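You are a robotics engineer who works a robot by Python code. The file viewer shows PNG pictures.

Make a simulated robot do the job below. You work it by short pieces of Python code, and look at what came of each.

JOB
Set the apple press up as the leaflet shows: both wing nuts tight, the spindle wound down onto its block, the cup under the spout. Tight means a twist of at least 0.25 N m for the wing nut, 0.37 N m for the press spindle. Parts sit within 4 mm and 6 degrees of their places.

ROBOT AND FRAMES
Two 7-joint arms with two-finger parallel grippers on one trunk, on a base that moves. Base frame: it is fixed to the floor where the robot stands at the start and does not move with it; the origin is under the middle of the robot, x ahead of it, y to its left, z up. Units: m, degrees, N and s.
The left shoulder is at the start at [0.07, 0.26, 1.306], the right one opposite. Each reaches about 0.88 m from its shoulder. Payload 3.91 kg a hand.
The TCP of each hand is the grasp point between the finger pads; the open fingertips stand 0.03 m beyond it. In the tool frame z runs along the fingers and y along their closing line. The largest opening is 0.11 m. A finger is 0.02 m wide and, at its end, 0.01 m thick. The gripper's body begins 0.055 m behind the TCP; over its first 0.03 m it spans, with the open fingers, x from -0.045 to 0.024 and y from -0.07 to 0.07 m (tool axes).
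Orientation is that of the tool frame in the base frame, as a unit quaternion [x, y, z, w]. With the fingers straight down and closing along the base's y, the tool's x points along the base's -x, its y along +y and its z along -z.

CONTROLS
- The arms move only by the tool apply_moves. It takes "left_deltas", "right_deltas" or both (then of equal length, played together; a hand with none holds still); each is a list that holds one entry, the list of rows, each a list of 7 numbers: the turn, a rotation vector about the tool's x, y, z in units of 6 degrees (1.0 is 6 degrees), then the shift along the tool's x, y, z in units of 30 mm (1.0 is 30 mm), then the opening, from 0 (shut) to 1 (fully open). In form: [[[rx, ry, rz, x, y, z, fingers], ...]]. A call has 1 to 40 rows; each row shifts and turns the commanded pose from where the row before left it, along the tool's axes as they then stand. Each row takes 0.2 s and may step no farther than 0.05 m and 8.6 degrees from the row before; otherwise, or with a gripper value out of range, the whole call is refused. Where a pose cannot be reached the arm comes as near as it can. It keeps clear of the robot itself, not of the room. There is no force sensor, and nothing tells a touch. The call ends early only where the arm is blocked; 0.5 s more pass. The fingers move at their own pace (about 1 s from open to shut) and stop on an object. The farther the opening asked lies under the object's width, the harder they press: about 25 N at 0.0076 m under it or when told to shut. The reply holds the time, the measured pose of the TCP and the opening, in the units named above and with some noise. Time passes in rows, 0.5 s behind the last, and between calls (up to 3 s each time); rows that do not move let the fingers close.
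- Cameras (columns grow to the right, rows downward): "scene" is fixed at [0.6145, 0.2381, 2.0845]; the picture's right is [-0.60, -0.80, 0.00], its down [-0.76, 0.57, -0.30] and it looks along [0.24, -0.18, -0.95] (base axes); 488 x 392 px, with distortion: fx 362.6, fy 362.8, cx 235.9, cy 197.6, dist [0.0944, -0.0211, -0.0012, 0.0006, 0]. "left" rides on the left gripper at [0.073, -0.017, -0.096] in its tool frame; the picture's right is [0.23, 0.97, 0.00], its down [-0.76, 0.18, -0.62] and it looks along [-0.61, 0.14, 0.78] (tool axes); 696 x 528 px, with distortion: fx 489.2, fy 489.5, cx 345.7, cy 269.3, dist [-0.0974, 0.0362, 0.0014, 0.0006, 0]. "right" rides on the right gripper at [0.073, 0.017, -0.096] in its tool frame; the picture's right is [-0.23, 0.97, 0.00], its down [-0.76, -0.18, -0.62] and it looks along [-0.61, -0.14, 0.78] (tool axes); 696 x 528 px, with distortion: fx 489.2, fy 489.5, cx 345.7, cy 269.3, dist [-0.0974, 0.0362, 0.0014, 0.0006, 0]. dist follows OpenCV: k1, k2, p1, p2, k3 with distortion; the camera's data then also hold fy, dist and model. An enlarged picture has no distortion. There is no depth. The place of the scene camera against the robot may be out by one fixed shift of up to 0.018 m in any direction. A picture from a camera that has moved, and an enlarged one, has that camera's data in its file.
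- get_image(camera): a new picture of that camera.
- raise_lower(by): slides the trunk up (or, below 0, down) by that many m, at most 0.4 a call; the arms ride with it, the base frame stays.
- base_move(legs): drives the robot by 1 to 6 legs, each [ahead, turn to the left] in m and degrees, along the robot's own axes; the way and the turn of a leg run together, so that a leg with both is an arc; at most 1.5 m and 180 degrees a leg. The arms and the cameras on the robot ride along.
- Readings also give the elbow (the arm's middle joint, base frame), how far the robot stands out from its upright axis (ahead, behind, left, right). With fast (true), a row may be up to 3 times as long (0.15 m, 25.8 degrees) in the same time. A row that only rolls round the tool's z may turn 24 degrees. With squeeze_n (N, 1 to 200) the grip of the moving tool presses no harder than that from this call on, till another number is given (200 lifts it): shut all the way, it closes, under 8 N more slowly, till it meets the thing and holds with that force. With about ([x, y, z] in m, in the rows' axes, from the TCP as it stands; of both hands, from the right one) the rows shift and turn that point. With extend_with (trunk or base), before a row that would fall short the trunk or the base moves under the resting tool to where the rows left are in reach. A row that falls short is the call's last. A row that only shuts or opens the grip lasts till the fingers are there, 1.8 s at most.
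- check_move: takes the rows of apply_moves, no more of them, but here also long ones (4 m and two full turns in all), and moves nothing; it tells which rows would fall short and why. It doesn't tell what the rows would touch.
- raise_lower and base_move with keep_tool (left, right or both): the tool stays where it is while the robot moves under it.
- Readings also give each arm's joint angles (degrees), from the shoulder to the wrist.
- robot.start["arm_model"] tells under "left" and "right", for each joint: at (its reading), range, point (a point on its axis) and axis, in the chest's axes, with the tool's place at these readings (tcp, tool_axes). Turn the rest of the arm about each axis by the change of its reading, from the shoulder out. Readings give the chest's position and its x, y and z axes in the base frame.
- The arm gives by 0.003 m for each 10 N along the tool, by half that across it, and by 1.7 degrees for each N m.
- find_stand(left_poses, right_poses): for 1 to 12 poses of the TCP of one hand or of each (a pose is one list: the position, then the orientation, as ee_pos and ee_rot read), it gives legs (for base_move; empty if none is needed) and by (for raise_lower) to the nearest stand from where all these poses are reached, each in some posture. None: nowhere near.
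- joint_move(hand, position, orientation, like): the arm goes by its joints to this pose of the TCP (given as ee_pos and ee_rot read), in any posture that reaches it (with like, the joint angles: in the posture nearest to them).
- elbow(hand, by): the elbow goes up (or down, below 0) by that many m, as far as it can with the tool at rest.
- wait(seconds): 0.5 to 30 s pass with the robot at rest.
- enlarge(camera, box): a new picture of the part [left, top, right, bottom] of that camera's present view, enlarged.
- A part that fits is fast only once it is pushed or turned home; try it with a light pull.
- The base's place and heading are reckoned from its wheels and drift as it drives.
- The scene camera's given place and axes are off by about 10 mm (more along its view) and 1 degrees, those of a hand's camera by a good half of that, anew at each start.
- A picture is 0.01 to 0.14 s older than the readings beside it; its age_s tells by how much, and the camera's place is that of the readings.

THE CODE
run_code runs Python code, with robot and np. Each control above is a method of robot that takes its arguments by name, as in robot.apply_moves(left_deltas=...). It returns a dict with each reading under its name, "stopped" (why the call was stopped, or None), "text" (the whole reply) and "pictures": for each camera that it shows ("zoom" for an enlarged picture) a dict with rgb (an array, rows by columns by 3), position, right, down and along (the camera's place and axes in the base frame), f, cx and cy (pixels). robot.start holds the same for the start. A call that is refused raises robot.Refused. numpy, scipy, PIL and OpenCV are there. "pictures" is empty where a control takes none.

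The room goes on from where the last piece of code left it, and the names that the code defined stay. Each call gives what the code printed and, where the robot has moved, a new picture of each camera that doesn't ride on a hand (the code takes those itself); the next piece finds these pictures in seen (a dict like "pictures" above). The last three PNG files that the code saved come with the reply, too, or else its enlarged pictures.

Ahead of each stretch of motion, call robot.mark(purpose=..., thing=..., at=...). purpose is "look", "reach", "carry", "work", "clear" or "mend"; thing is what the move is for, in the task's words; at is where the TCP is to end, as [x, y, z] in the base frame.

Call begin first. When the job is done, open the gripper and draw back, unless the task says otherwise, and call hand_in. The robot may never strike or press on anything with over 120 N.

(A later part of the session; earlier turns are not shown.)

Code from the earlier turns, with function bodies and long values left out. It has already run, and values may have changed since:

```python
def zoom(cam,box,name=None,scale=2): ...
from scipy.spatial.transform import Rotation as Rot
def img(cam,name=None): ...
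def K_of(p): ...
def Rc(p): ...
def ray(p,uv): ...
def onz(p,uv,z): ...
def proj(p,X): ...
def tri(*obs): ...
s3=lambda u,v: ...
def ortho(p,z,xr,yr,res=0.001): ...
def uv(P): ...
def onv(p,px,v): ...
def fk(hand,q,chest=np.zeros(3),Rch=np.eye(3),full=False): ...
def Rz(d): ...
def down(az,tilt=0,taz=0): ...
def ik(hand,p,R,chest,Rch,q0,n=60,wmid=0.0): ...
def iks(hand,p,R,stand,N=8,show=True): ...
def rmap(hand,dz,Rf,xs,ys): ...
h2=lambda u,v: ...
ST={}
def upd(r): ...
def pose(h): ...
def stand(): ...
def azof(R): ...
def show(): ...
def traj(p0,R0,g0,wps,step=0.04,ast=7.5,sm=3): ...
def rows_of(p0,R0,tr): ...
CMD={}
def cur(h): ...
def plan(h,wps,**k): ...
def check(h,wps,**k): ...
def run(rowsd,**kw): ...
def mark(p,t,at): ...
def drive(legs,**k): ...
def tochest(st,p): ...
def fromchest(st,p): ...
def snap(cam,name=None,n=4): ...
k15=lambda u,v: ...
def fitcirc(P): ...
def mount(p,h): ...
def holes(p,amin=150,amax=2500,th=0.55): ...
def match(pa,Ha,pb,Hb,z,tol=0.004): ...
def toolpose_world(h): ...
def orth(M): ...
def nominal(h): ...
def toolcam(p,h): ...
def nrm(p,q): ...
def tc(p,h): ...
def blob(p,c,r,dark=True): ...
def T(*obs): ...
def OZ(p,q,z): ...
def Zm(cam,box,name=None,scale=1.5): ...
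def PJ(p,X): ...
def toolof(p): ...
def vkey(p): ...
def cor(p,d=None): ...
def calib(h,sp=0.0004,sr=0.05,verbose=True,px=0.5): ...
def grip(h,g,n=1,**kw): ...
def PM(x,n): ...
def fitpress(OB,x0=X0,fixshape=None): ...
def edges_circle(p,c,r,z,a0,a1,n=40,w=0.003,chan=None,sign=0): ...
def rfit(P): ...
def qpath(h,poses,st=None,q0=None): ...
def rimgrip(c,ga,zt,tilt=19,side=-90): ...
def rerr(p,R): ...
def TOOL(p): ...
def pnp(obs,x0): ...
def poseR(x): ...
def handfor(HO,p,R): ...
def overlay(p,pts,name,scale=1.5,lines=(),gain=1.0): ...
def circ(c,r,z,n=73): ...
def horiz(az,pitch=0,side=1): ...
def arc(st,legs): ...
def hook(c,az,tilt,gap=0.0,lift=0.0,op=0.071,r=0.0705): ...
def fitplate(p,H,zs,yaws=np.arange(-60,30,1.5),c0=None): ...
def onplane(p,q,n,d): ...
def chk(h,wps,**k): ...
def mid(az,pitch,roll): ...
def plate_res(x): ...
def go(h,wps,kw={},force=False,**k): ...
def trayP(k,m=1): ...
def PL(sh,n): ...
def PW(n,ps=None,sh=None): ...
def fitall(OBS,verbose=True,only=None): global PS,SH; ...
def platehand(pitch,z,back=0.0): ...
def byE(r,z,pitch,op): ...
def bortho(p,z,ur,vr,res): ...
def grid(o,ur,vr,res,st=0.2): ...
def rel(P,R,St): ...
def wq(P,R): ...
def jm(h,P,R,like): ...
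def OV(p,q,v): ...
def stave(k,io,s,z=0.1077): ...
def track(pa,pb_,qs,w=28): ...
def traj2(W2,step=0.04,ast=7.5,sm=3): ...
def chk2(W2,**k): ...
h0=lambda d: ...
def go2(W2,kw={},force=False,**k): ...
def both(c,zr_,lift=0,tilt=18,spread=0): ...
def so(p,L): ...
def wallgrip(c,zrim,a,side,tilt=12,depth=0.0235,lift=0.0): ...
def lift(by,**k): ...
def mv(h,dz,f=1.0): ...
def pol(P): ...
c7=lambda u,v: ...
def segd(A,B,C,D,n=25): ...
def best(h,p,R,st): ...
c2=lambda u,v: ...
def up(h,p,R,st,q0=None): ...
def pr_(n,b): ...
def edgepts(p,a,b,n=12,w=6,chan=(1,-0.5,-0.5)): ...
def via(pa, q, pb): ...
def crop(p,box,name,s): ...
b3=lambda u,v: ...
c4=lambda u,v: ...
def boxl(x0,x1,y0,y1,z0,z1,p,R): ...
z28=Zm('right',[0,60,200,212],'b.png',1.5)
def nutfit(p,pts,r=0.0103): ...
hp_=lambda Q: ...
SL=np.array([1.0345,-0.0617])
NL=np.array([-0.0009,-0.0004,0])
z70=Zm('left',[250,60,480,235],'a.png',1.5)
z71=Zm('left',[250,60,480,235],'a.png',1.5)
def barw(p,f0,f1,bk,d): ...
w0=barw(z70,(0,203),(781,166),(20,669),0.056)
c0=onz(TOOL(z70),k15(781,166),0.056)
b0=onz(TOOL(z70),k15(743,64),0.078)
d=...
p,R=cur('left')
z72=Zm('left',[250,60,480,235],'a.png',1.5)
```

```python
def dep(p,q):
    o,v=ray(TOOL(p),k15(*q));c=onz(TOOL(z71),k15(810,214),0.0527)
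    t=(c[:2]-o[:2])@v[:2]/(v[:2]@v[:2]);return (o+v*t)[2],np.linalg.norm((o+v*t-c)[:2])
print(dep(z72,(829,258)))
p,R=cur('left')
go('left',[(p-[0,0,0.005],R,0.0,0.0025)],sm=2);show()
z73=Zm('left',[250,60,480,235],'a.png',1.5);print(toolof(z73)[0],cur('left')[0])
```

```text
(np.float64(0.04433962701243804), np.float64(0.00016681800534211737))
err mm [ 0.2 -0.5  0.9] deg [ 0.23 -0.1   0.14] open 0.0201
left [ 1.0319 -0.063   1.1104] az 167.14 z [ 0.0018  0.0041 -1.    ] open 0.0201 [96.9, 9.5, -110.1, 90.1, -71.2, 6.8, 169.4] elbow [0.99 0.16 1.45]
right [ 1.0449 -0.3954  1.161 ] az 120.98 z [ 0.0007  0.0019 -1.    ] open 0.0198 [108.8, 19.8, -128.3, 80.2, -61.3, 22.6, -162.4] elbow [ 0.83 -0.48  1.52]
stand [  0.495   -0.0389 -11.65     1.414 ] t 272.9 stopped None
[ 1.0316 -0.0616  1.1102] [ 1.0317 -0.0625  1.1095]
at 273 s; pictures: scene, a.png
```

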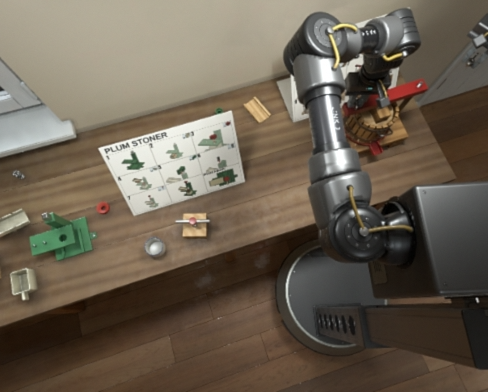

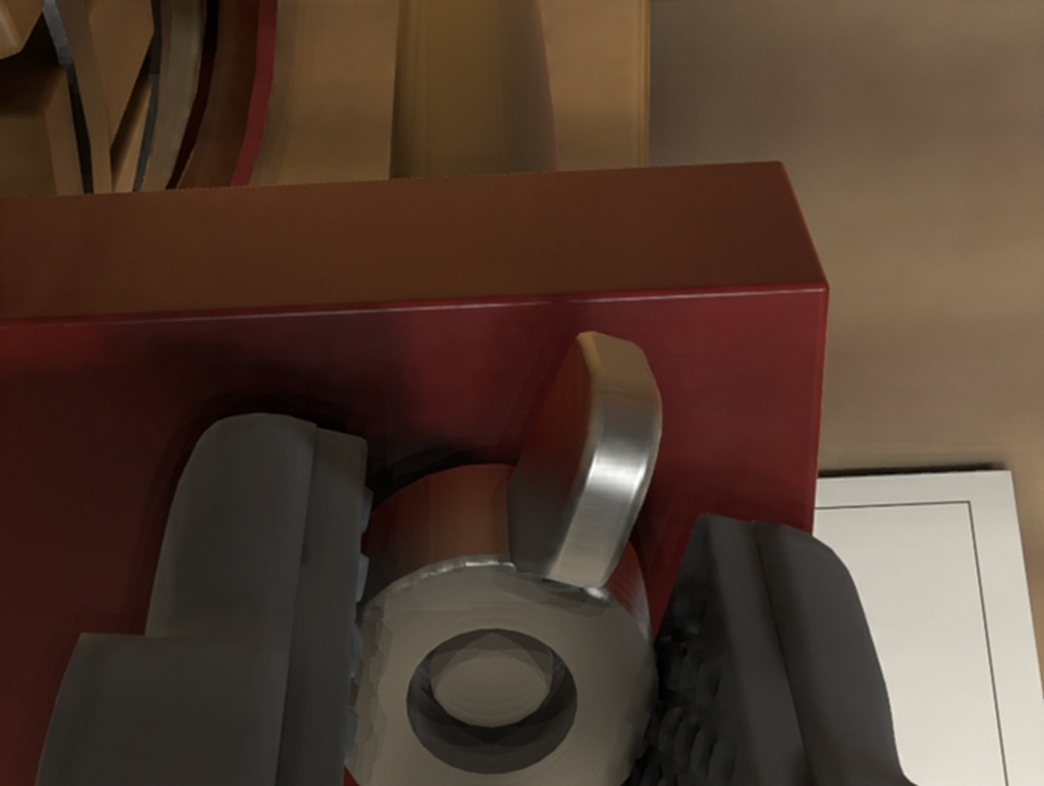

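```python
print(dep(z73,(829,285)))
def twist_tr(h,deg,dz,off,step=20,g=0.0,p0=None,R0=None,ease=True):
    if p0 is None: p0,R0=cur(h)
    n=max(1,int(np.ceil(abs(deg)/step)));w=np.ones(n)
    if ease and n>2: w=np.r_[0.5,np.ones(n-1),0.5]
    f=np.cumsum(w)/w.sum();c=p0+R0@off;out=[]
    for x in f:
        R=Rz(-deg*x)@R0;out.append((c-R@off-[0,0,dz*x],R,g))
    return out
def play(h,tr,**kw):
    r=run({h:rows_of(*cur(h),tr)},fast=True,**kw);p,R=pose(h)
    print('err mm',((p-tr[-1][0])*1e3).round(1),'deg',np.degrees(Rot.from_matrix(R@tr[-1][1].T).as_rotvec()).round(2),'open',ST[h+'_opening'],'z %.4f az %.1f q7 %.1f'%(p[2],azof(R),ST[h+'_joint angles'][6]))
    if not r['stopped']: CMD[h]=tr[-1][:2]
    else: print(r['text'][:400])
    return r
mark('work','wing nut',(*SL,1.102))
play('left',twist_tr('left',120,0.001,NL,step=15))
L74=snap('left','l.png',1);z74=Zm('left',[250,60,480,235],'a.png',1.5);print(toolof(z74)[0],toolof(L74)[0])
```

```text
(np.float64(0.040305271231584866), np.float64(0.0004114801593486348))
err mm [3.5 0.7 2.1] deg [ 0.09 -0.35  0.07] open 0.0201 z 1.1106 az 47.1 q7 56.0
[ 1.036  -0.0611  1.1101] [ 1.036  -0.0611  1.1101]
at 275 s; pictures: scene, l.png, a.png
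```

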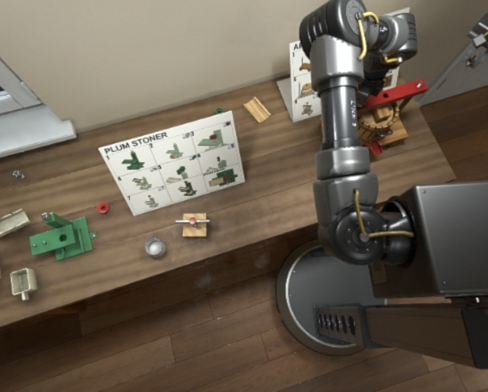

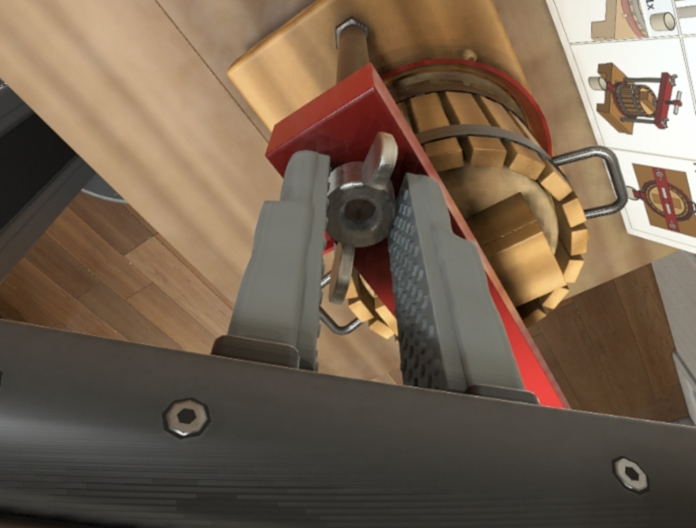

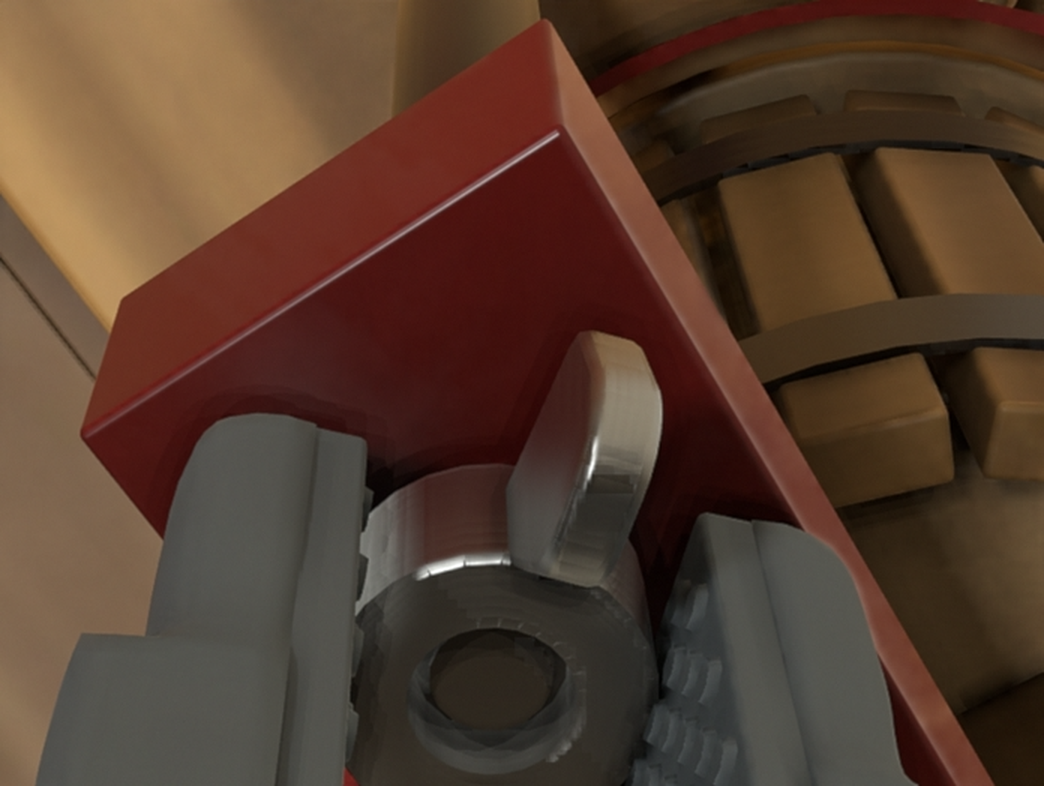

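```python
p,R=cur('left');print(p+R@NL)
CL=np.array([1.0338,-0.0622]);p0=np.r_[CL,p[2]]-R@NL
play('left',twist_tr('left',220,0.0008,NL,step=20,p0=p0,R0=R))
L75=snap('left','l.png',1);z75=Zm('left',[250,60,480,235],'a.png',1.5);print(toolof(z75)[0]);show()
```

```text
[ 1.0324 -0.0631  1.1085]
err mm [-1.6 -1.2  1.3] deg [-0.05  0.22 -0.35] open 0.0201 z 1.1090 az -173.4 q7 -162.7
[ 1.0333 -0.0624  1.1091]
left [ 1.0313 -0.0632  1.109 ] az -173.35 z [-0.0039 -0.0009 -1.    ] open 0.0201 [108.2, 3.7, -131.1, 93.6, -49.2, 15.9, -162.7] elbow [0.97 0.13 1.51]
right [ 1.0445 -0.3971  1.161 ] az 120.98 z [ 0.0007  0.0019 -1.    ] open 0.0198 [109.0, 19.8, -128.3, 80.3, -61.4, 22.7, -162.4] elbow [ 0.83 -0.48  1.51]
stand [  0.495   -0.0389 -11.65     1.412 ] t 277.9 stopped None
at 278 s; pictures: scene, l.png, a.png
```

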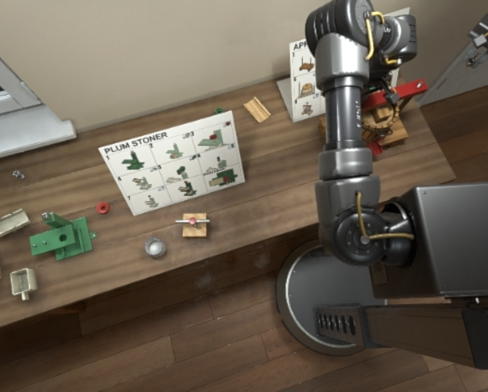

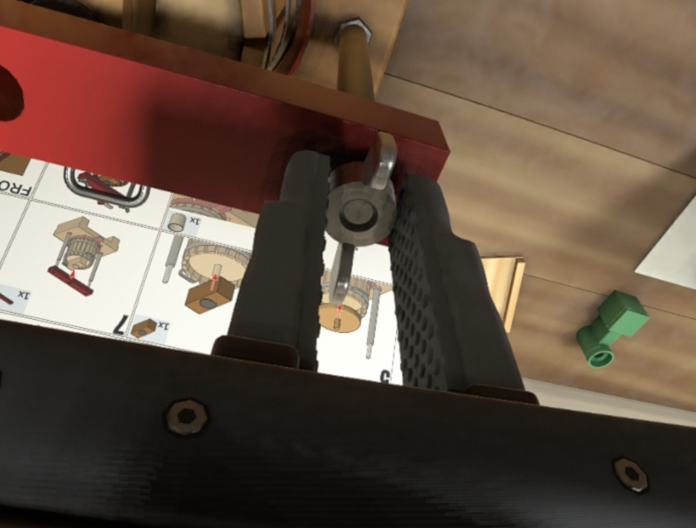

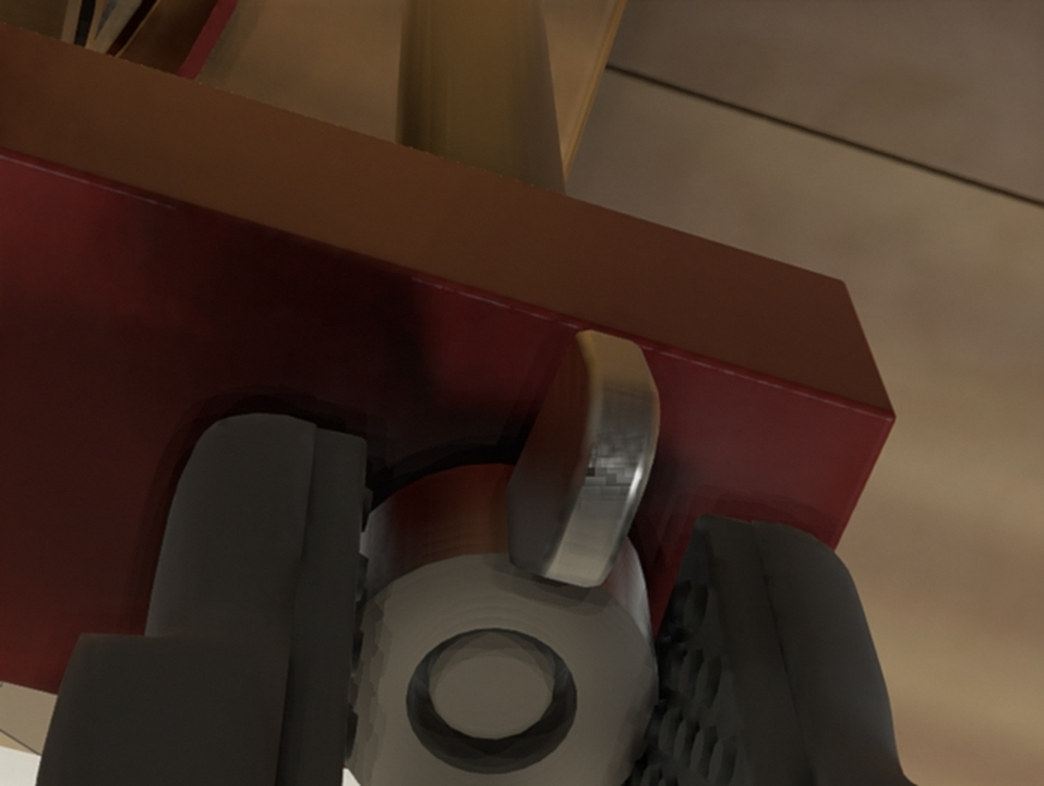

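```python
def studdep(p,q,c):
    o,v=ray(TOOL(p),k15(*q));t=(np.array(c)[:2]-o[:2])@v[:2]/(v[:2]@v[:2]);return (o+v*t)[2]
print('stud top depth',studdep(z75,(492,687),NL),'nut top',studdep(z75,(492,701),NL))
Z3=np.zeros(3)
def back(h,C,deg,z,gopen=0.55):
    p,R=cur(h);tr=[(p,R,gopen)];n=int(np.ceil(deg/23.5));p1=np.r_[C,z]
    for i in range(1,n+1): tr.append((p+(p1-p)*min(1,i/3),Rz(deg*i/n)@R,gopen))
    return tr
def cycle(h,C,ret,deg,z,lead=0.0015,step=23):
    tr=back(h,C,ret,z);p,R,_=tr[-1];tr.append((p,R,0.0))
    return tr+twist_tr(h,deg,lead*deg/360,Z3,step=step,p0=p,R0=R)
tr=back('left',CL,340,1.1095);tr.append((tr[-1][0],tr[-1][1],0.0))
play('left',tr)
z76=Zm('left',[250,60,480,235],'a.png',1.5);L76=snap('left','l.png',1);print(toolof(z76)[0],ST['time'])
```

```text
stud top depth 0.02150800321811272 nut top 0.019863663928400402
err mm [ 1.5 -0.3  0.2] deg [ 0.01 -0.11  0.  ] open 0.0189 z 1.1097 az 167.0 q7 168.0
[ 1.0345 -0.0611  1.1086] 283.0
at 283 s; pictures: scene, a.png, l.png
```

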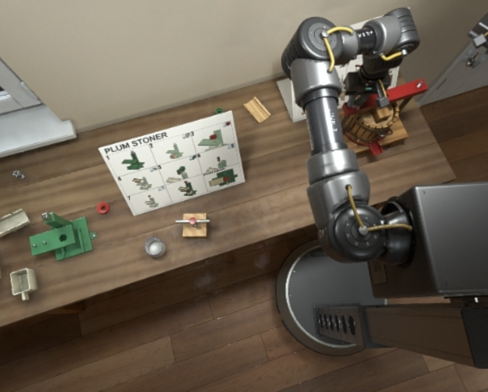

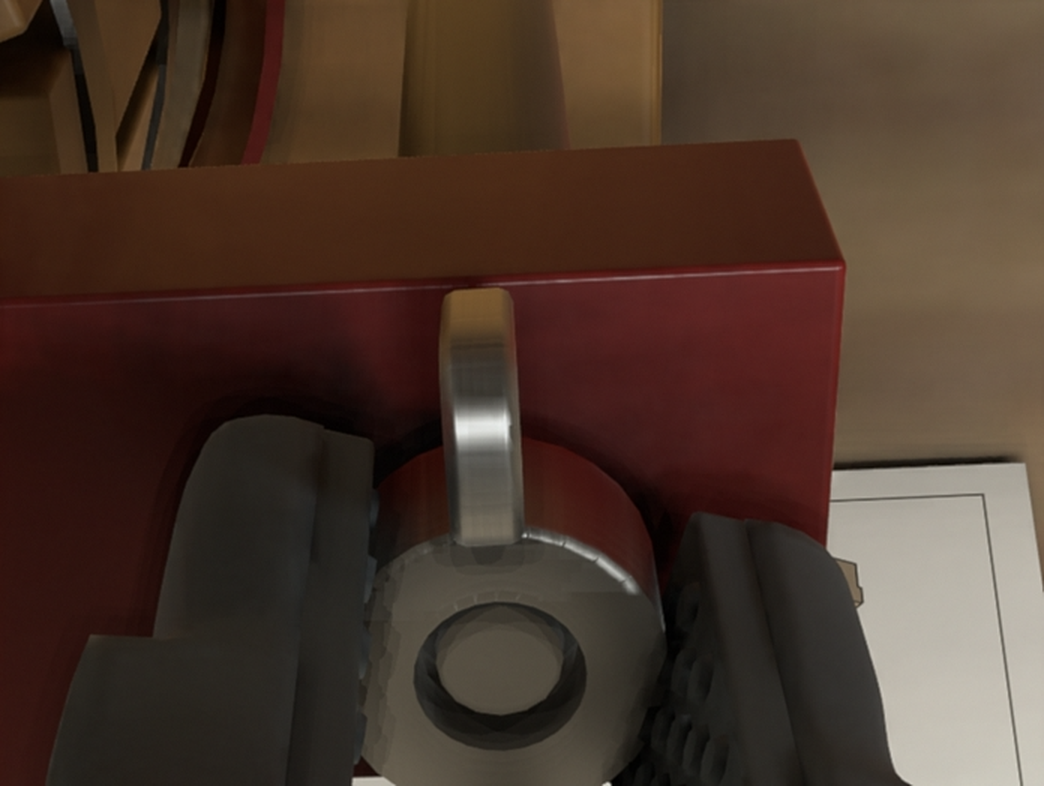

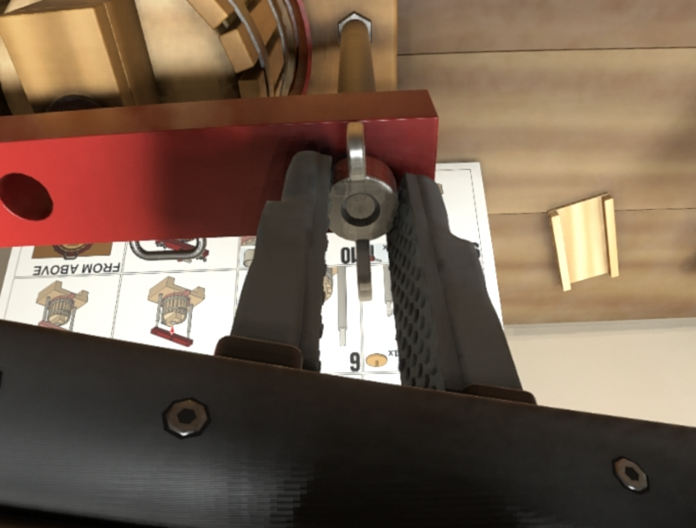

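```python
tp=TOOL(z76);bore=[(414,675),(428,632),(455,611),(500,603),(545,613),(575,642),(586,678),(570,718),(535,743),(497,750),(455,738),(425,712)]
for d in (0.02,0.021,0.022): print(d,fitcirc([onz(tp,k15(*q),d) for q in bore]))
off=np.array([0.0008,0.0004,0])
p,R=cur('left');print(p+R@off)
play('left',twist_tr('left',340,0.0014,off,step=23,p0=np.r_[CL,p[2]]-R@off,R0=R))
z77=Zm('left',[250,60,480,235],'a.png',1.5)
play('left',cycle('left',CL,340,340,1.108))
z78=Zm('left',[250,60,480,235],'b.png',1.5);print(ST['time'])
```

```text
0.02 (array([ 0.0008, -0.0003]), np.float64(0.005290726634289673), np.float64(7.230634150263635e-05))
0.021 (array([ 0.0002, -0.0001]), np.float64(0.005337586270635078), np.float64(7.294675426679475e-05))
0.022 (array([-0.0004,  0.    ]), np.float64(0.005384445906980481), np.float64(7.358716703095412e-05))
[ 1.0331 -0.0616  1.1095]
err mm [-0.9 -0.  -0.5] deg [-0.14  0.09 -0.47] open 0.0186 z 1.1076 az -173.5 q7 -162.8
err mm [-0.3 -0.2  0.6] deg [-0.42 -0.22 -0.24] open 0.0197 z 1.1072 az -173.2 q7 -161.8
295.0
at 295 s; pictures: scene, a.png, b.png
```

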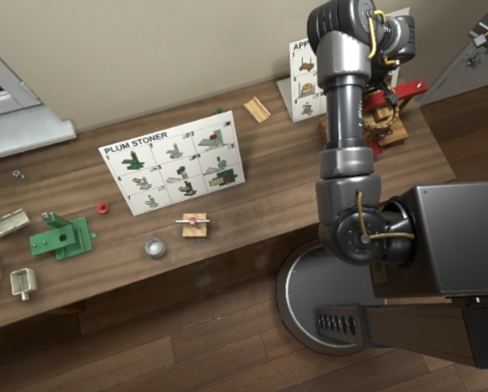

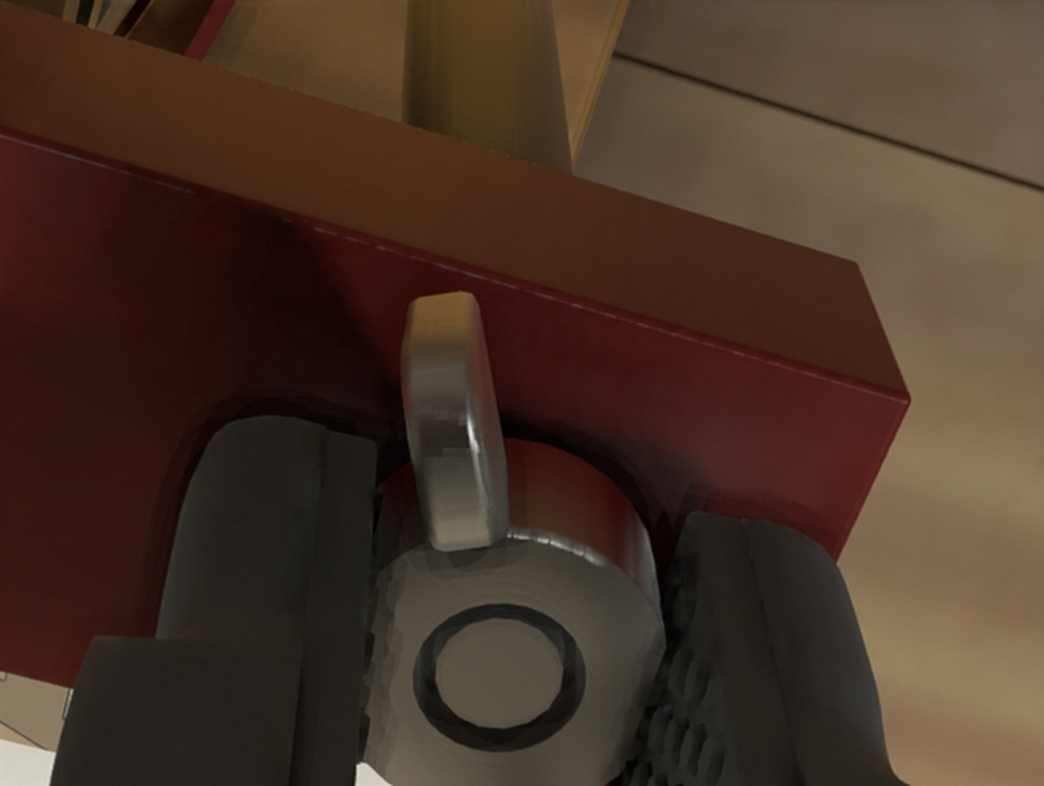

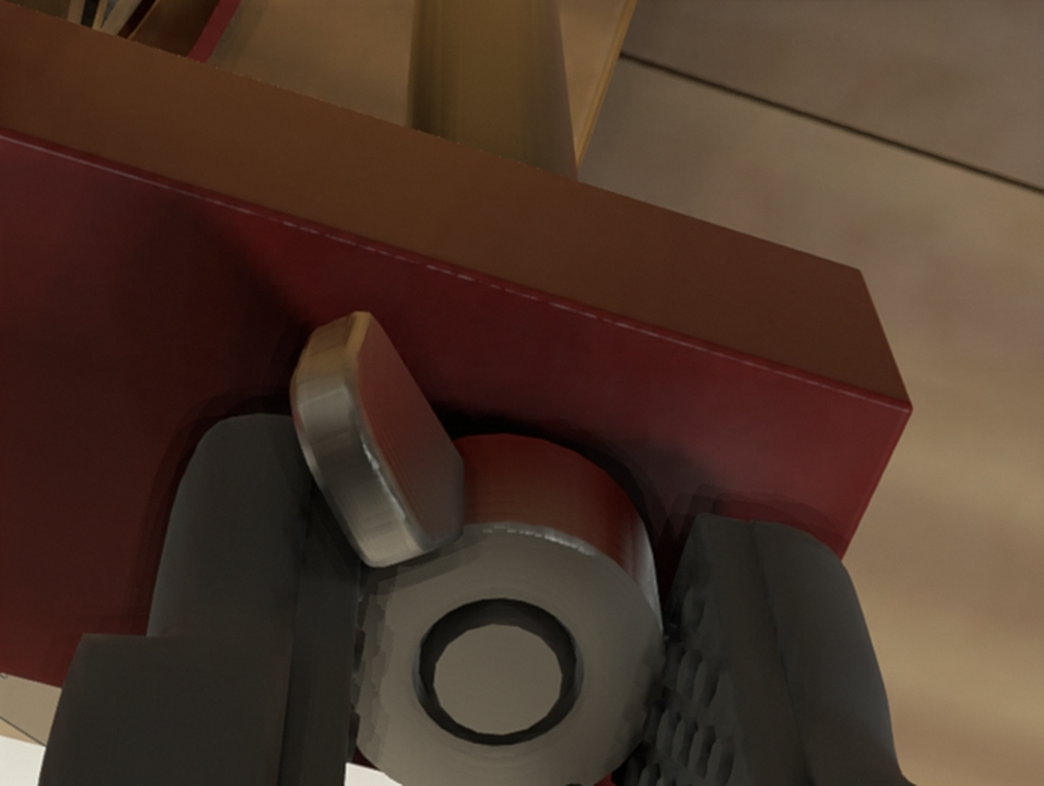

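```python
def wingang(p,cq,wq,dn=None):
    tp=TOOL(p);c=onz(tp,k15(*cq),0.021);w=onz(tp,k15(*wq),0.0205);return np.degrees(np.arctan2(w[1]-c[1],w[0]-c[0]))
print([wingang(*a) for a in [(z75,(492,701),(572,583)),(z76,(500,676),(487,544)),(z77,(499,677),(465,548)),(z78,(498,671),(395,562))]])
c=onz(TOOL(z78),k15(498,671),0.021);print(c,'stud above nut',0.021-studdep(z78,(498,678),c))
play('left',cycle('left',CL,245,245,1.107))
z79=Zm('left',[250,60,480,235],'a.png',1.5);print(ST['time'])
```

```text
[np.float64(15.284302585274036), np.float64(-18.83548491177054), np.float64(-26.46221556649976), np.float64(-51.879614090483635)]
[ 0.0006 -0.0003  0.021 ] stud above nut 0.0008270483349263162
err mm [-1.6  0.1  0.5] deg [-0.14  0.09 -0.35] open 0.0184 z 1.1065 az -173.4 q7 -162.8
301.4
at 301 s; pictures: scene, a.png
```

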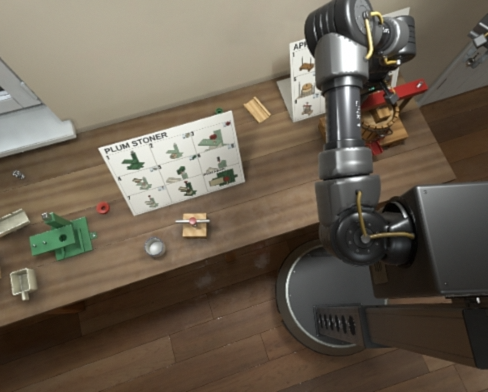

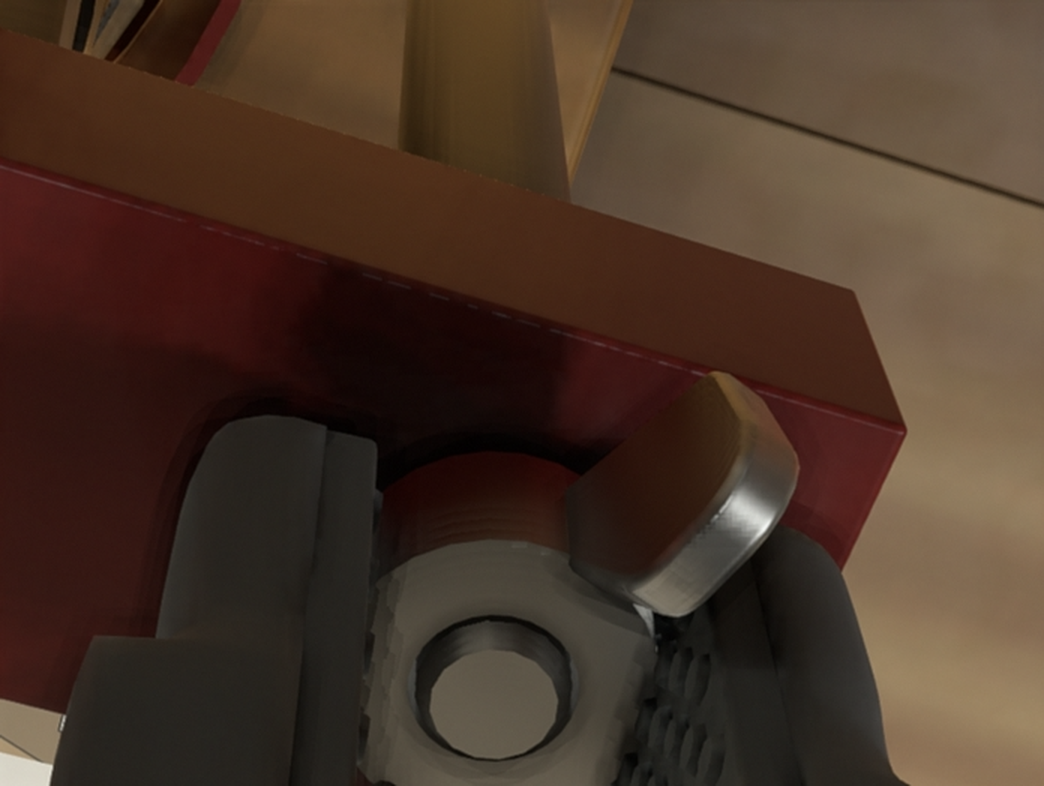

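```python
play('left',cycle('left',CL,340,340,1.106))
z80=Zm('left',[250,60,480,235],'a.png',1.5);L80=snap('left','l.png',1);z80b=Zm('left',[300,140,430,260],'b.png',1.5);print(ST['time'])
```

```text
err mm [-0.6 -0.4  1.5] deg [-0.11 -0.03 -0.12] open 0.0198 z 1.1061 az -173.1 q7 -162.0
309.5
at 309 s; pictures: scene, a.png, l.png, b.png
```

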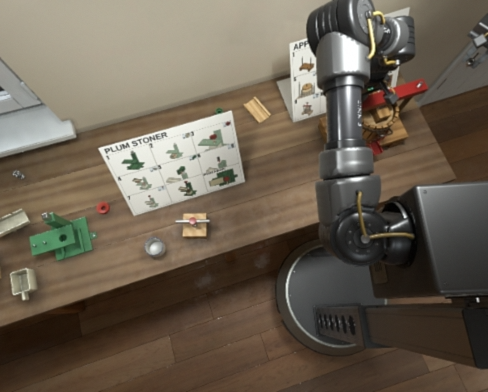

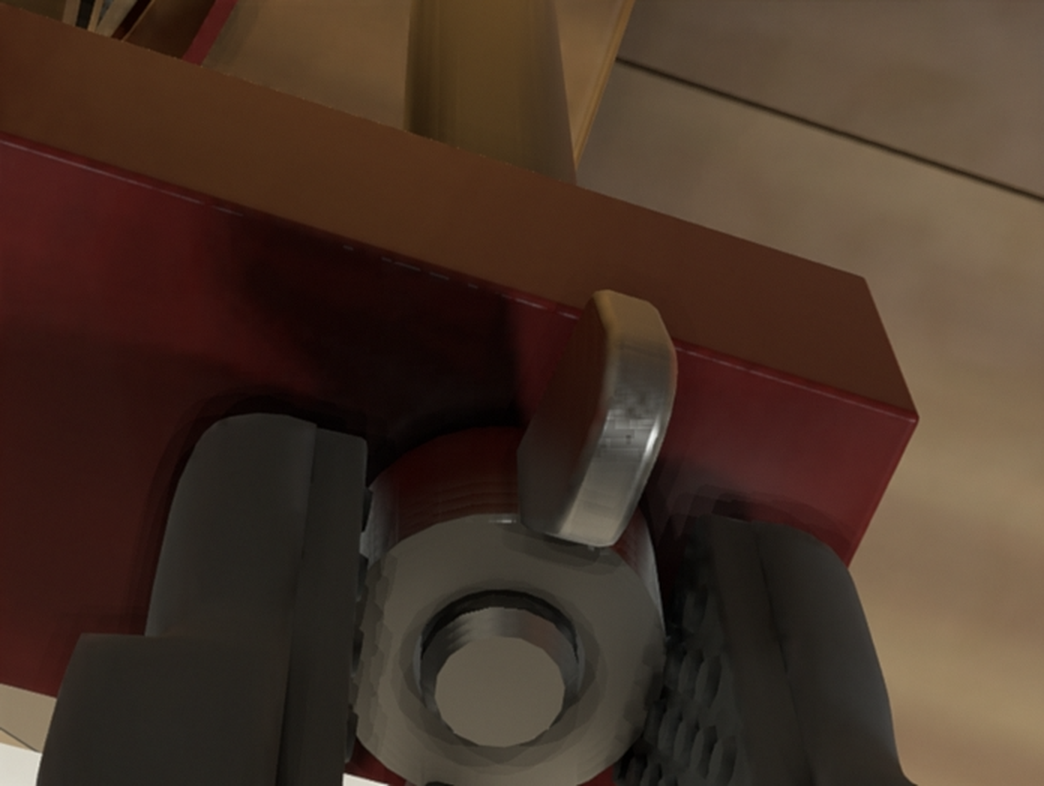

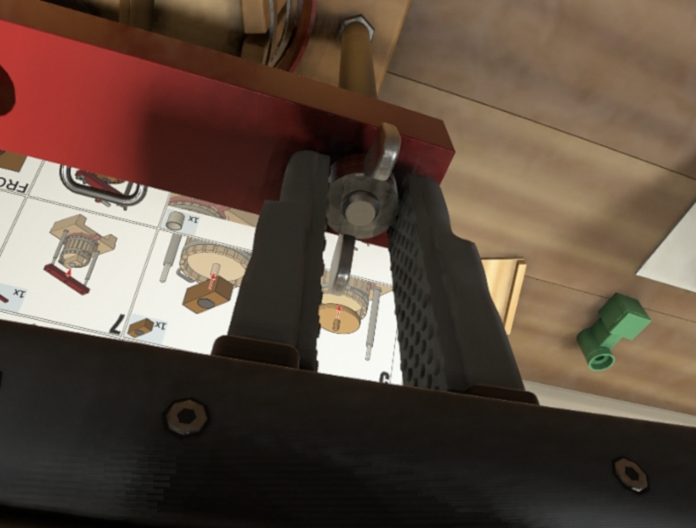

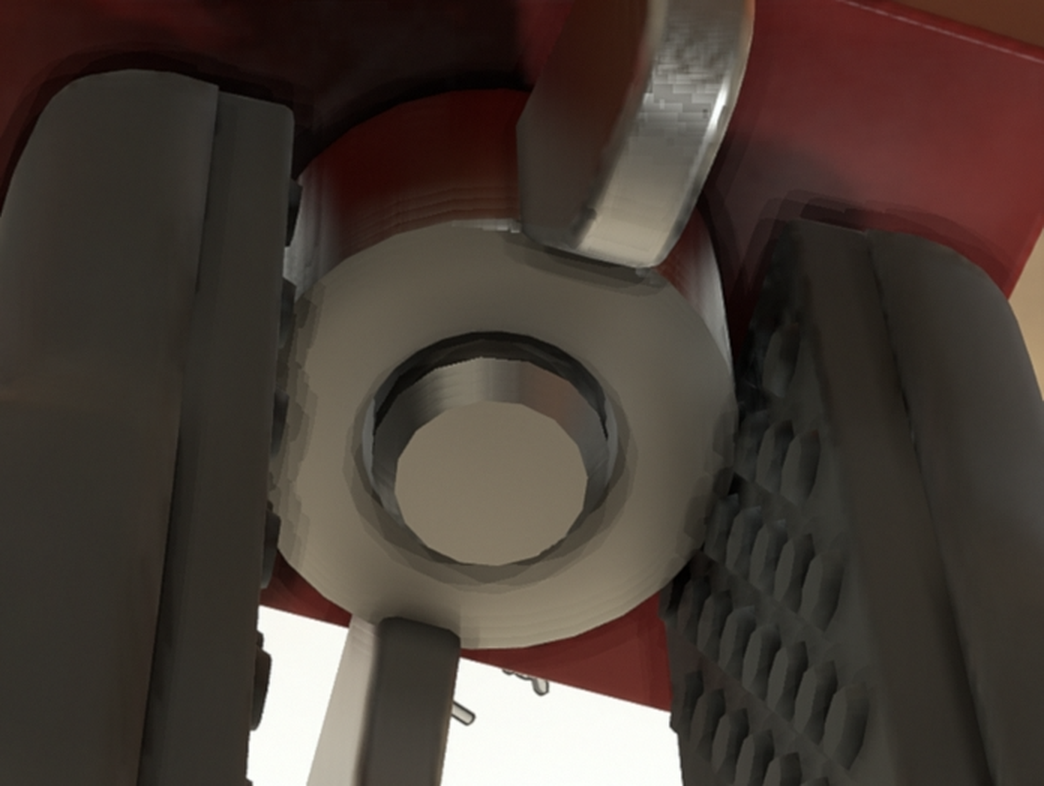

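```python
tp=TOOL(z80b);t8=TOOL(z80)
top=[(275,540),(300,585),(350,618),(470,648),(530,647),(600,628),(660,590),(705,535),(732,460),(735,390),(460,220),(380,237),(320,272)]
bot=[(300,165),(345,128),(400,103),(470,89),(525,92),(700,200),(722,270)]
bore=[(362,450),(372,400),(400,362),(440,339),(490,331),(545,342),(590,372),(615,410),(620,455),(605,505)]
stt=[(395,478),(404,447),(424,422),(453,406),(487,401),(522,405),(553,421),(576,446),(587,476),(583,508),(560,545),(495,565),(430,545),(403,512)]
for dn in (0.021,0.022,0.023):
    c,r,_=fitcirc([onz(tp,k15(*q),dn) for q in top]);cb=fitcirc([onz(tp,k15(*q),dn) for q in bore])
    ds=np.linspace(0.028,0.04,49);e=[np.mean([np.linalg.norm(onz(tp,k15(*q),d)[:2]-c) for q in bot]) for d in ds];db=np.interp(-r,-np.array(e),ds)
    dsd=np.linspace(0.014,0.024,41);F=[fitcirc([onz(tp,k15(*q),d) for q in stt]) for d in dsd];dst=np.interp(-c[0],[-f[0][0] for f in F],dsd)
    print('nut top',dn,c,'r %.4f'%r,cb[0],'bottom %.4f'%db,'stud top %.4f'%dst,'r %.4f'%fitcirc([onz(tp,k15(*q),dst) for q in stt])[1])
    for d in (0.035,0.036,0.037,0.038):
        a,b,k=[onz(t8,k15(*q),d) for q in((0,134),(917,416),(30,690))];k2=onz(tp,k15(560,681),d);t=(b-a)/np.linalg.norm(b-a);n=np.cross(t,[0,0,1]);n=n*np.sign((k-a)@n)
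        print('   bar',d,'w %.4f %.4f'%((k-a)@n,(k2-a)@n),'stud from front %.4f'%((np.r_[c,d]-a)@n))
# same from the hover picture
tp=TOOL(z70);a,b,k=[onz(tp,k15(*q),0.056) for q in((0,203),(781,166),(490,651))];t=(b-a)/np.linalg.norm(b-a);n=np.cross(t,[0,0,1]);n=n*np.sign((k-a)@n);print((k-a)@n,(np.array([0.0008,-0.0022,0.056])-a)@n)
```

```text
nut top 0.021 [ 0.001  -0.0005] r 0.0104 [ 0.0009 -0.0003] bottom 0.0332 stud top 0.0179 r 0.0039
   bar 0.035 w 0.0374 0.0374 stud from front 0.0177
   bar 0.036 w 0.0377 0.0377 stud from front 0.0173
   bar 0.037 w 0.0380 0.0380 stud from front 0.0170
   bar 0.038 w 0.0383 0.0383 stud from front 0.0166
nut top 0.022 [ 0.0004 -0.0003] r 0.0105 [ 0.0003 -0.0001] bottom 0.0343 stud top 0.0189 r 0.0040
   bar 0.035 w 0.0374 0.0374 stud from front 0.0183
   bar 0.036 w 0.0377 0.0377 stud from front 0.0179
   bar 0.037 w 0.0380 0.0380 stud from front 0.0175
   bar 0.038 w 0.0383 0.0383 stud from front 0.0172
nut top 0.023 [-0.0001 -0.0001] r 0.0106 [-0.0003  0.0001] bottom 0.0354 stud top 0.0198 r 0.0040
   bar 0.035 w 0.0374 0.0374 stud from front 0.0188
   bar 0.036 w 0.0377 0.0377 stud from front 0.0185
   bar 0.037 w 0.0380 0.0380 stud from front 0.0181
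   bar 0.038 w 0.0383 0.0383 stud from front 0.0177
0.03772787402227948 0.017757546339139514
at 309 s; pictures: none, as the robot has not moved
```

```python
play('left',cycle('left',CL,340,340,1.1045))
z81=Zm('left',[250,60,480,235],'a.png',1.5);z81b=Zm('left',[300,140,430,260],'b.png',1.5);print(ST['time'])
```

```text
err mm [ 0.8 -0.7  0.7] deg [-0.22 -0.05  1.5 ] open 0.0204 z 1.1038 az -171.5 q7 -160.4
317.5
at 318 s; pictures: scene, a.png, b.png
```

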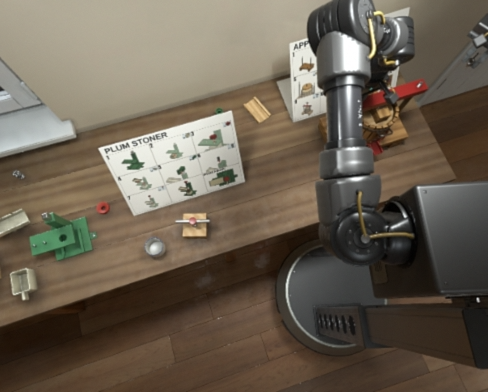

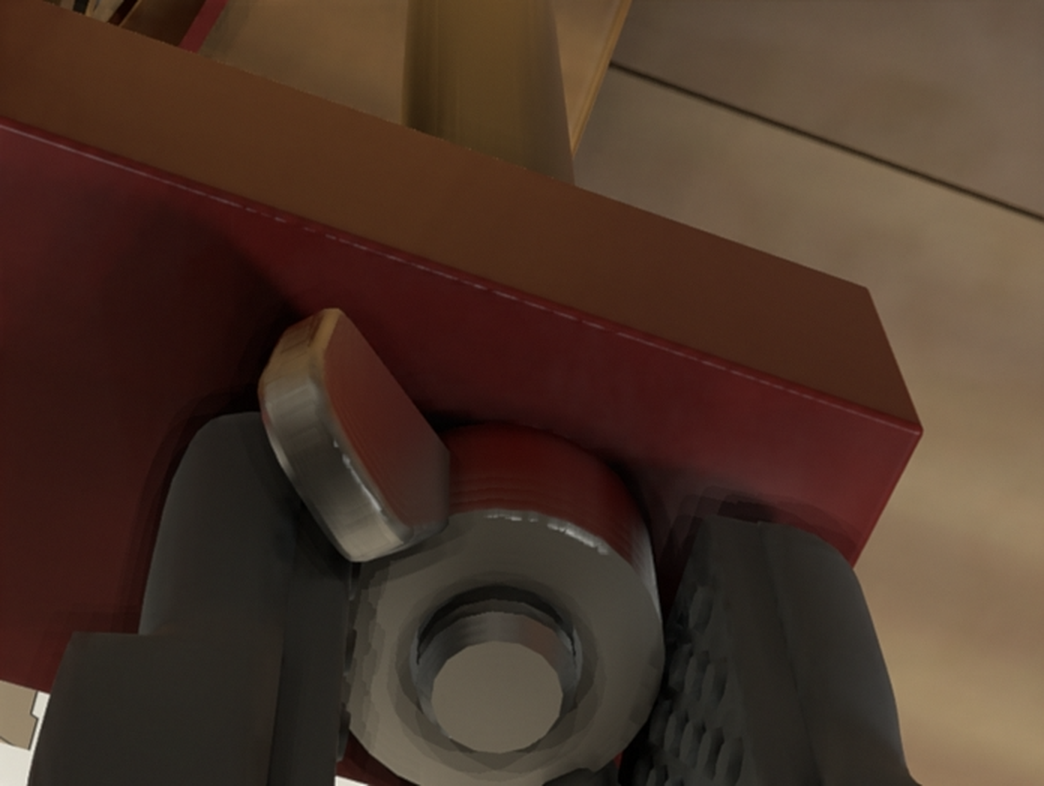

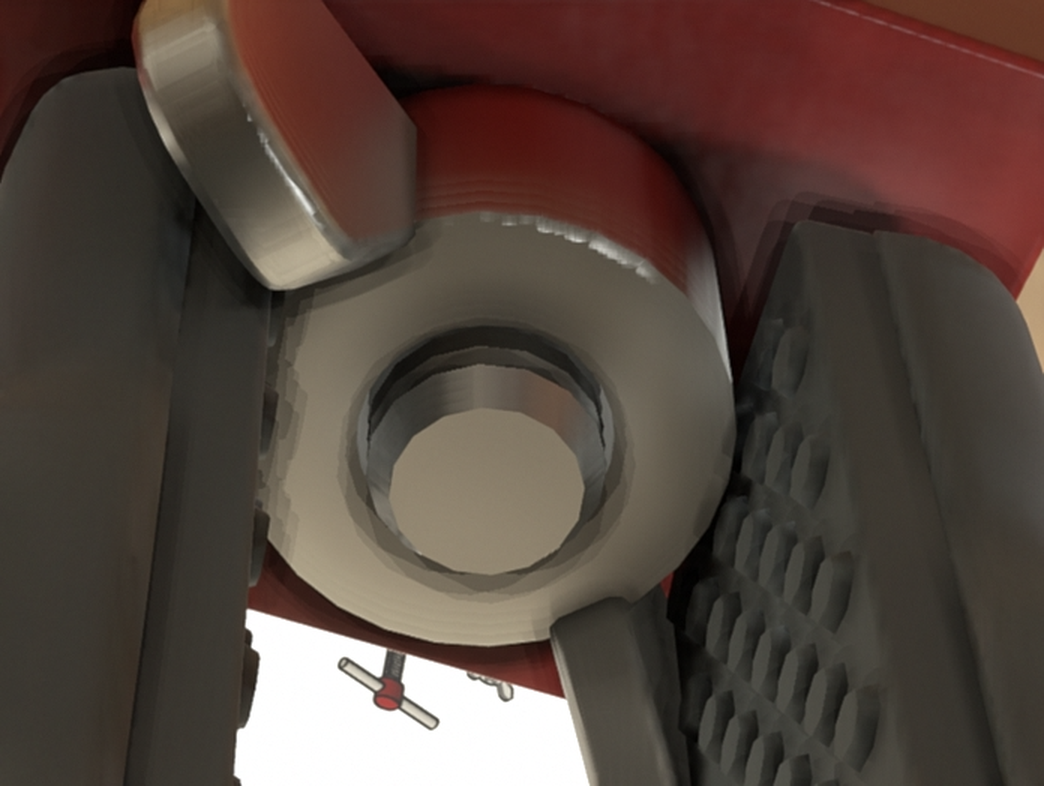

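```python
tp=TOOL(z81b);t8=TOOL(z81)
top=[(268,540),(300,582),(350,617),(415,640),(490,647),(550,640),(650,590),(700,540),(728,480),(735,410),(470,211),(430,218)]
bot=[(425,92),(480,84),(540,89),(600,112),(650,146),(690,195),(715,255)]
stt=[(390,484),(399,453),(420,428),(449,413),(484,408),(518,412),(550,428),(573,453),(584,484),(580,517),(556,552),(492,574),(428,553),(399,520)]
for dn in (0.0215,0.0225,0.0235):
    c,r,_=fitcirc([onz(tp,k15(*q),dn) for q in top])
    ds=np.linspace(0.028,0.04,49);e=[np.mean([np.linalg.norm(onz(tp,k15(*q),d)[:2]-c) for q in bot]) for d in ds];db=np.interp(-r,-np.array(e),ds)
    dsd=np.linspace(0.014,0.024,41);F=[fitcirc([onz(tp,k15(*q),d) for q in stt]) for d in dsd];dst=np.interp(-c[0],[-f[0][0] for f in F],dsd)
    print('nut top',dn,c,'r %.4f'%r,'bottom %.4f'%db,'stud top %.4f'%dst,'r %.5f'%fitcirc([onz(tp,k15(*q),dst) for q in stt])[1])
    for d in (0.034,0.035,0.036,0.037):
        a,b,k=[onz(t8,k15(*q),d) for q in((0,120),(922,429),(30,689))];k2=onz(tp,k15(555,694),d);t=(b-a)/np.linalg.norm(b-a);n=np.cross(t,[0,0,1]);n=n*np.sign((k-a)@n)
        print('   bar',d,'w %.4f %.4f'%((k-a)@n,(k2-a)@n),'stud from front %.4f'%((np.r_[c,d]-a)@n),'from end %.4f'%((b-np.r_[c,d])@t))
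tp=TOOL(z70);a,b=[onz(tp,k15(*q),0.056) for q in((0,203),(781,166))];t=(b-a)/np.linalg.norm(b-a);print('hover from end',(b-np.array([0.0008,-0.0022,0.056]))@t)
# stud protrusion over the bar from the side view z28 (right camera)
o=fitcirc([OZ(z28,k15(*q),1.0865) for q in [(371,483),(384,455),(406,451),(441,462),(468,488),(477,515),(464,538),(436,544),(401,532),(378,508)]]);print(o)
for z in (1.068,1.069,1.070,1.071):
    print(z,fitcirc([OZ(z28,k15(*q),z) for q in [(487,360),(510,361),(535,372),(557,395),(570,420),(571,445)]])[:2],'rad from axis',[np.linalg.norm(OZ(z28,k15(*q),z)[:2]-o[0]).round(4) for q in [(510,361),(535,372),(557,395),(570,420)]],'hole',fitcirc([OZ(z28,k15(*q),z) for q in [(421,385),(432,360),(455,347),(485,347),(572,445),(562,468),(543,479)]])[:2])
```

```text
nut top 0.0215 [ 0.0009 -0.0006] r 0.0105 bottom 0.0334 stud top 0.0175 r 0.00396
   bar 0.034 w 0.0376 0.0375 stud from front 0.0181 from end 0.0226
   bar 0.035 w 0.0379 0.0378 stud from front 0.0177 from end 0.0230
   bar 0.036 w 0.0382 0.0381 stud from front 0.0173 from end 0.0234
   bar 0.037 w 0.0385 0.0384 stud from front 0.0170 from end 0.0237
nut top 0.0225 [ 0.0003 -0.0004] r 0.0106 bottom 0.0345 stud top 0.0185 r 0.00400
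   bar 0.034 w 0.0376 0.0375 stud from front 0.0186 from end 0.0224
   bar 0.035 w 0.0379 0.0378 stud from front 0.0183 from end 0.0228
   bar 0.036 w 0.0382 0.0381 stud from front 0.0179 from end 0.0231
   bar 0.037 w 0.0385 0.0384 stud from front 0.0175 from end 0.0235
nut top 0.0235 [-0.0003 -0.0002] r 0.0107 bottom 0.0356 stud top 0.0194 r 0.00403
   bar 0.034 w 0.0376 0.0375 stud from front 0.0192 from end 0.0222
   bar 0.035 w 0.0379 0.0378 stud from front 0.0188 from end 0.0226
   bar 0.036 w 0.0382 0.0381 stud from front 0.0185 from end 0.0229
   bar 0.037 w 0.0385 0.0384 stud from front 0.0181 from end 0.0233
hover from end 0.022467870077855067
(array([ 1.0116, -0.2961]), np.float64(0.00392610903145682), np.float64(4.8475859523636977e-05))
1.068 (array([ 1.0109, -0.2947]), np.float64(0.004964433988809393)) rad from axis [np.float64(0.0039), np.float64(0.0036), np.float64(0.0034), np.float64(0.004)] hole (array([ 1.0111, -0.2936]), np.float64(0.006141297709621315))
1.069 (array([ 1.0112, -0.2954]), np.float64(0.0049382392444611315)) rad from axis [np.float64(0.0043), np.float64(0.0042), np.float64(0.0041), np.float64(0.0043)] hole (array([ 1.0114, -0.2942]), np.float64(0.006108893265599262))
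1.07 (array([ 1.0115, -0.296 ]), np.float64(0.0049120444998106885)) rad from axis [np.float64(0.0048), np.float64(0.0049), np.float64(0.0047), np.float64(0.0048)] hole (array([ 1.0117, -0.2948]), np.float64(0.006076488821628698))
1.071 (array([ 1.0118, -0.2966]), np.float64(0.004885849755787694)) rad from axis [np.float64(0.0054), np.float64(0.0055), np.float64(0.0053), np.float64(0.0053)] hole (array([ 1.012 , -0.2955]), np.float64(0.006044084377635829))
at 318 s; pictures: none, as the robot has not moved
```

```python
z34n=Zm('right',[235,120,455,287],'b.png',1.5)
p,R=cur('left');mark('clear','wing nut',(0.84,0.51,1.07))
R1=Rz(1.6)@R;run({'left':rows_of(p,R,[(p,R1,0.0),(p,R1,0.5)])});CMD['left']=(p,R1)
z82=Zm('left',[250,60,480,235],'a.png',1.5)
SR=np.array([1.0466,-0.2775])
W2={'left':[((p[0],p[1],1.145),R1,0.5),((0.98,0.10,1.16),down(-90),0.5),((0.90,0.32,1.14),down(0),0.5),((0.838,0.511,1.07),down(75),0.5)],
    'right':[(cur('right')[0],cur('right')[1],0.0),((1.045,-0.33,1.158),down(123),0.0),((SR[0],SR[1]-0.005,1.152),down(125),0.0),((*SR,1.14),down(126),0.0)]}
tr=traj2(W2,ast=18);rows={k:rows_of(*cur(k),tr[k]) for k in tr};print(len(rows['left']),robot.check_move(left_deltas=[rows['left']],right_deltas=[rows['right']])['text'])
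qpath('left',[w[:2] for w in W2['left']]+[((0.838,0.511,0.95),down(75)),((0.805,0.663,0.86),down(90))]);qpath('right',[w[:2] for w in W2['right']])
```

```text
19 every row is in reach
[ 1.034 -0.062  1.145] e 0.0000 [ 110.    6. -126.   94.  -55.   17. -162.] elb [0.97 0.14 1.53] j5 [ 1.01 -0.06  1.41]
[0.98 0.1  1.16] e 0.0000 [ 109.   34. -117.  122.  -68.    5.  -82.] elb [0.96 0.32 1.51] j5 [0.97 0.1  1.43]
[0.9  0.32 1.14] e 0.0000 [ 110.   76. -117.  138.  -82.   -2.  -18.] elb [0.8  0.53 1.44] j5 [0.9  0.32 1.41]
[0.838 0.511 1.07 ] e 0.0000 [ 75. 104. -98. 116. -68.  -6.   7.] elb [0.63 0.58 1.43] j5 [0.84 0.52 1.34]
[0.838 0.511 0.95 ] e 0.0000 [  52.   92. -103.  104.  -40.  -10.    4.] elb [0.7  0.57 1.4 ] j5 [0.84 0.52 1.22]
[0.805 0.663 0.86 ] e 0.0000 [ 25.  80. -99.  63. -16.  17.   8.] elb [0.72 0.56 1.33] j5 [0.8  0.64 1.12]
[ 1.046 -0.396  1.16 ] e 0.0000 [ 109.   19. -129.   80.  -60.   23. -162.] elb [ 0.83 -0.48  1.51] j5 [ 1.02 -0.38  1.42]
[ 1.045 -0.33   1.158] e 0.0000 [ 108.   14. -126.   82.  -61.   22. -156.] elb [ 0.85 -0.44  1.51] j5 [ 1.02 -0.31  1.42]
[ 1.047 -0.283  1.152] e 0.0000 [ 107.    9. -125.   81.  -60.   22. -153.] elb [ 0.86 -0.41  1.51] j5 [ 1.02 -0.27  1.41]
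[ 1.047 -0.278  1.14 ] e 0.0000 [ 106.    8. -125.   81.  -60.   21. -154.] elb [ 0.87 -0.41  1.5 ] j5 [ 1.02 -0.26  1.4 ]
at 319 s; pictures: scene, b.png, a.png
```

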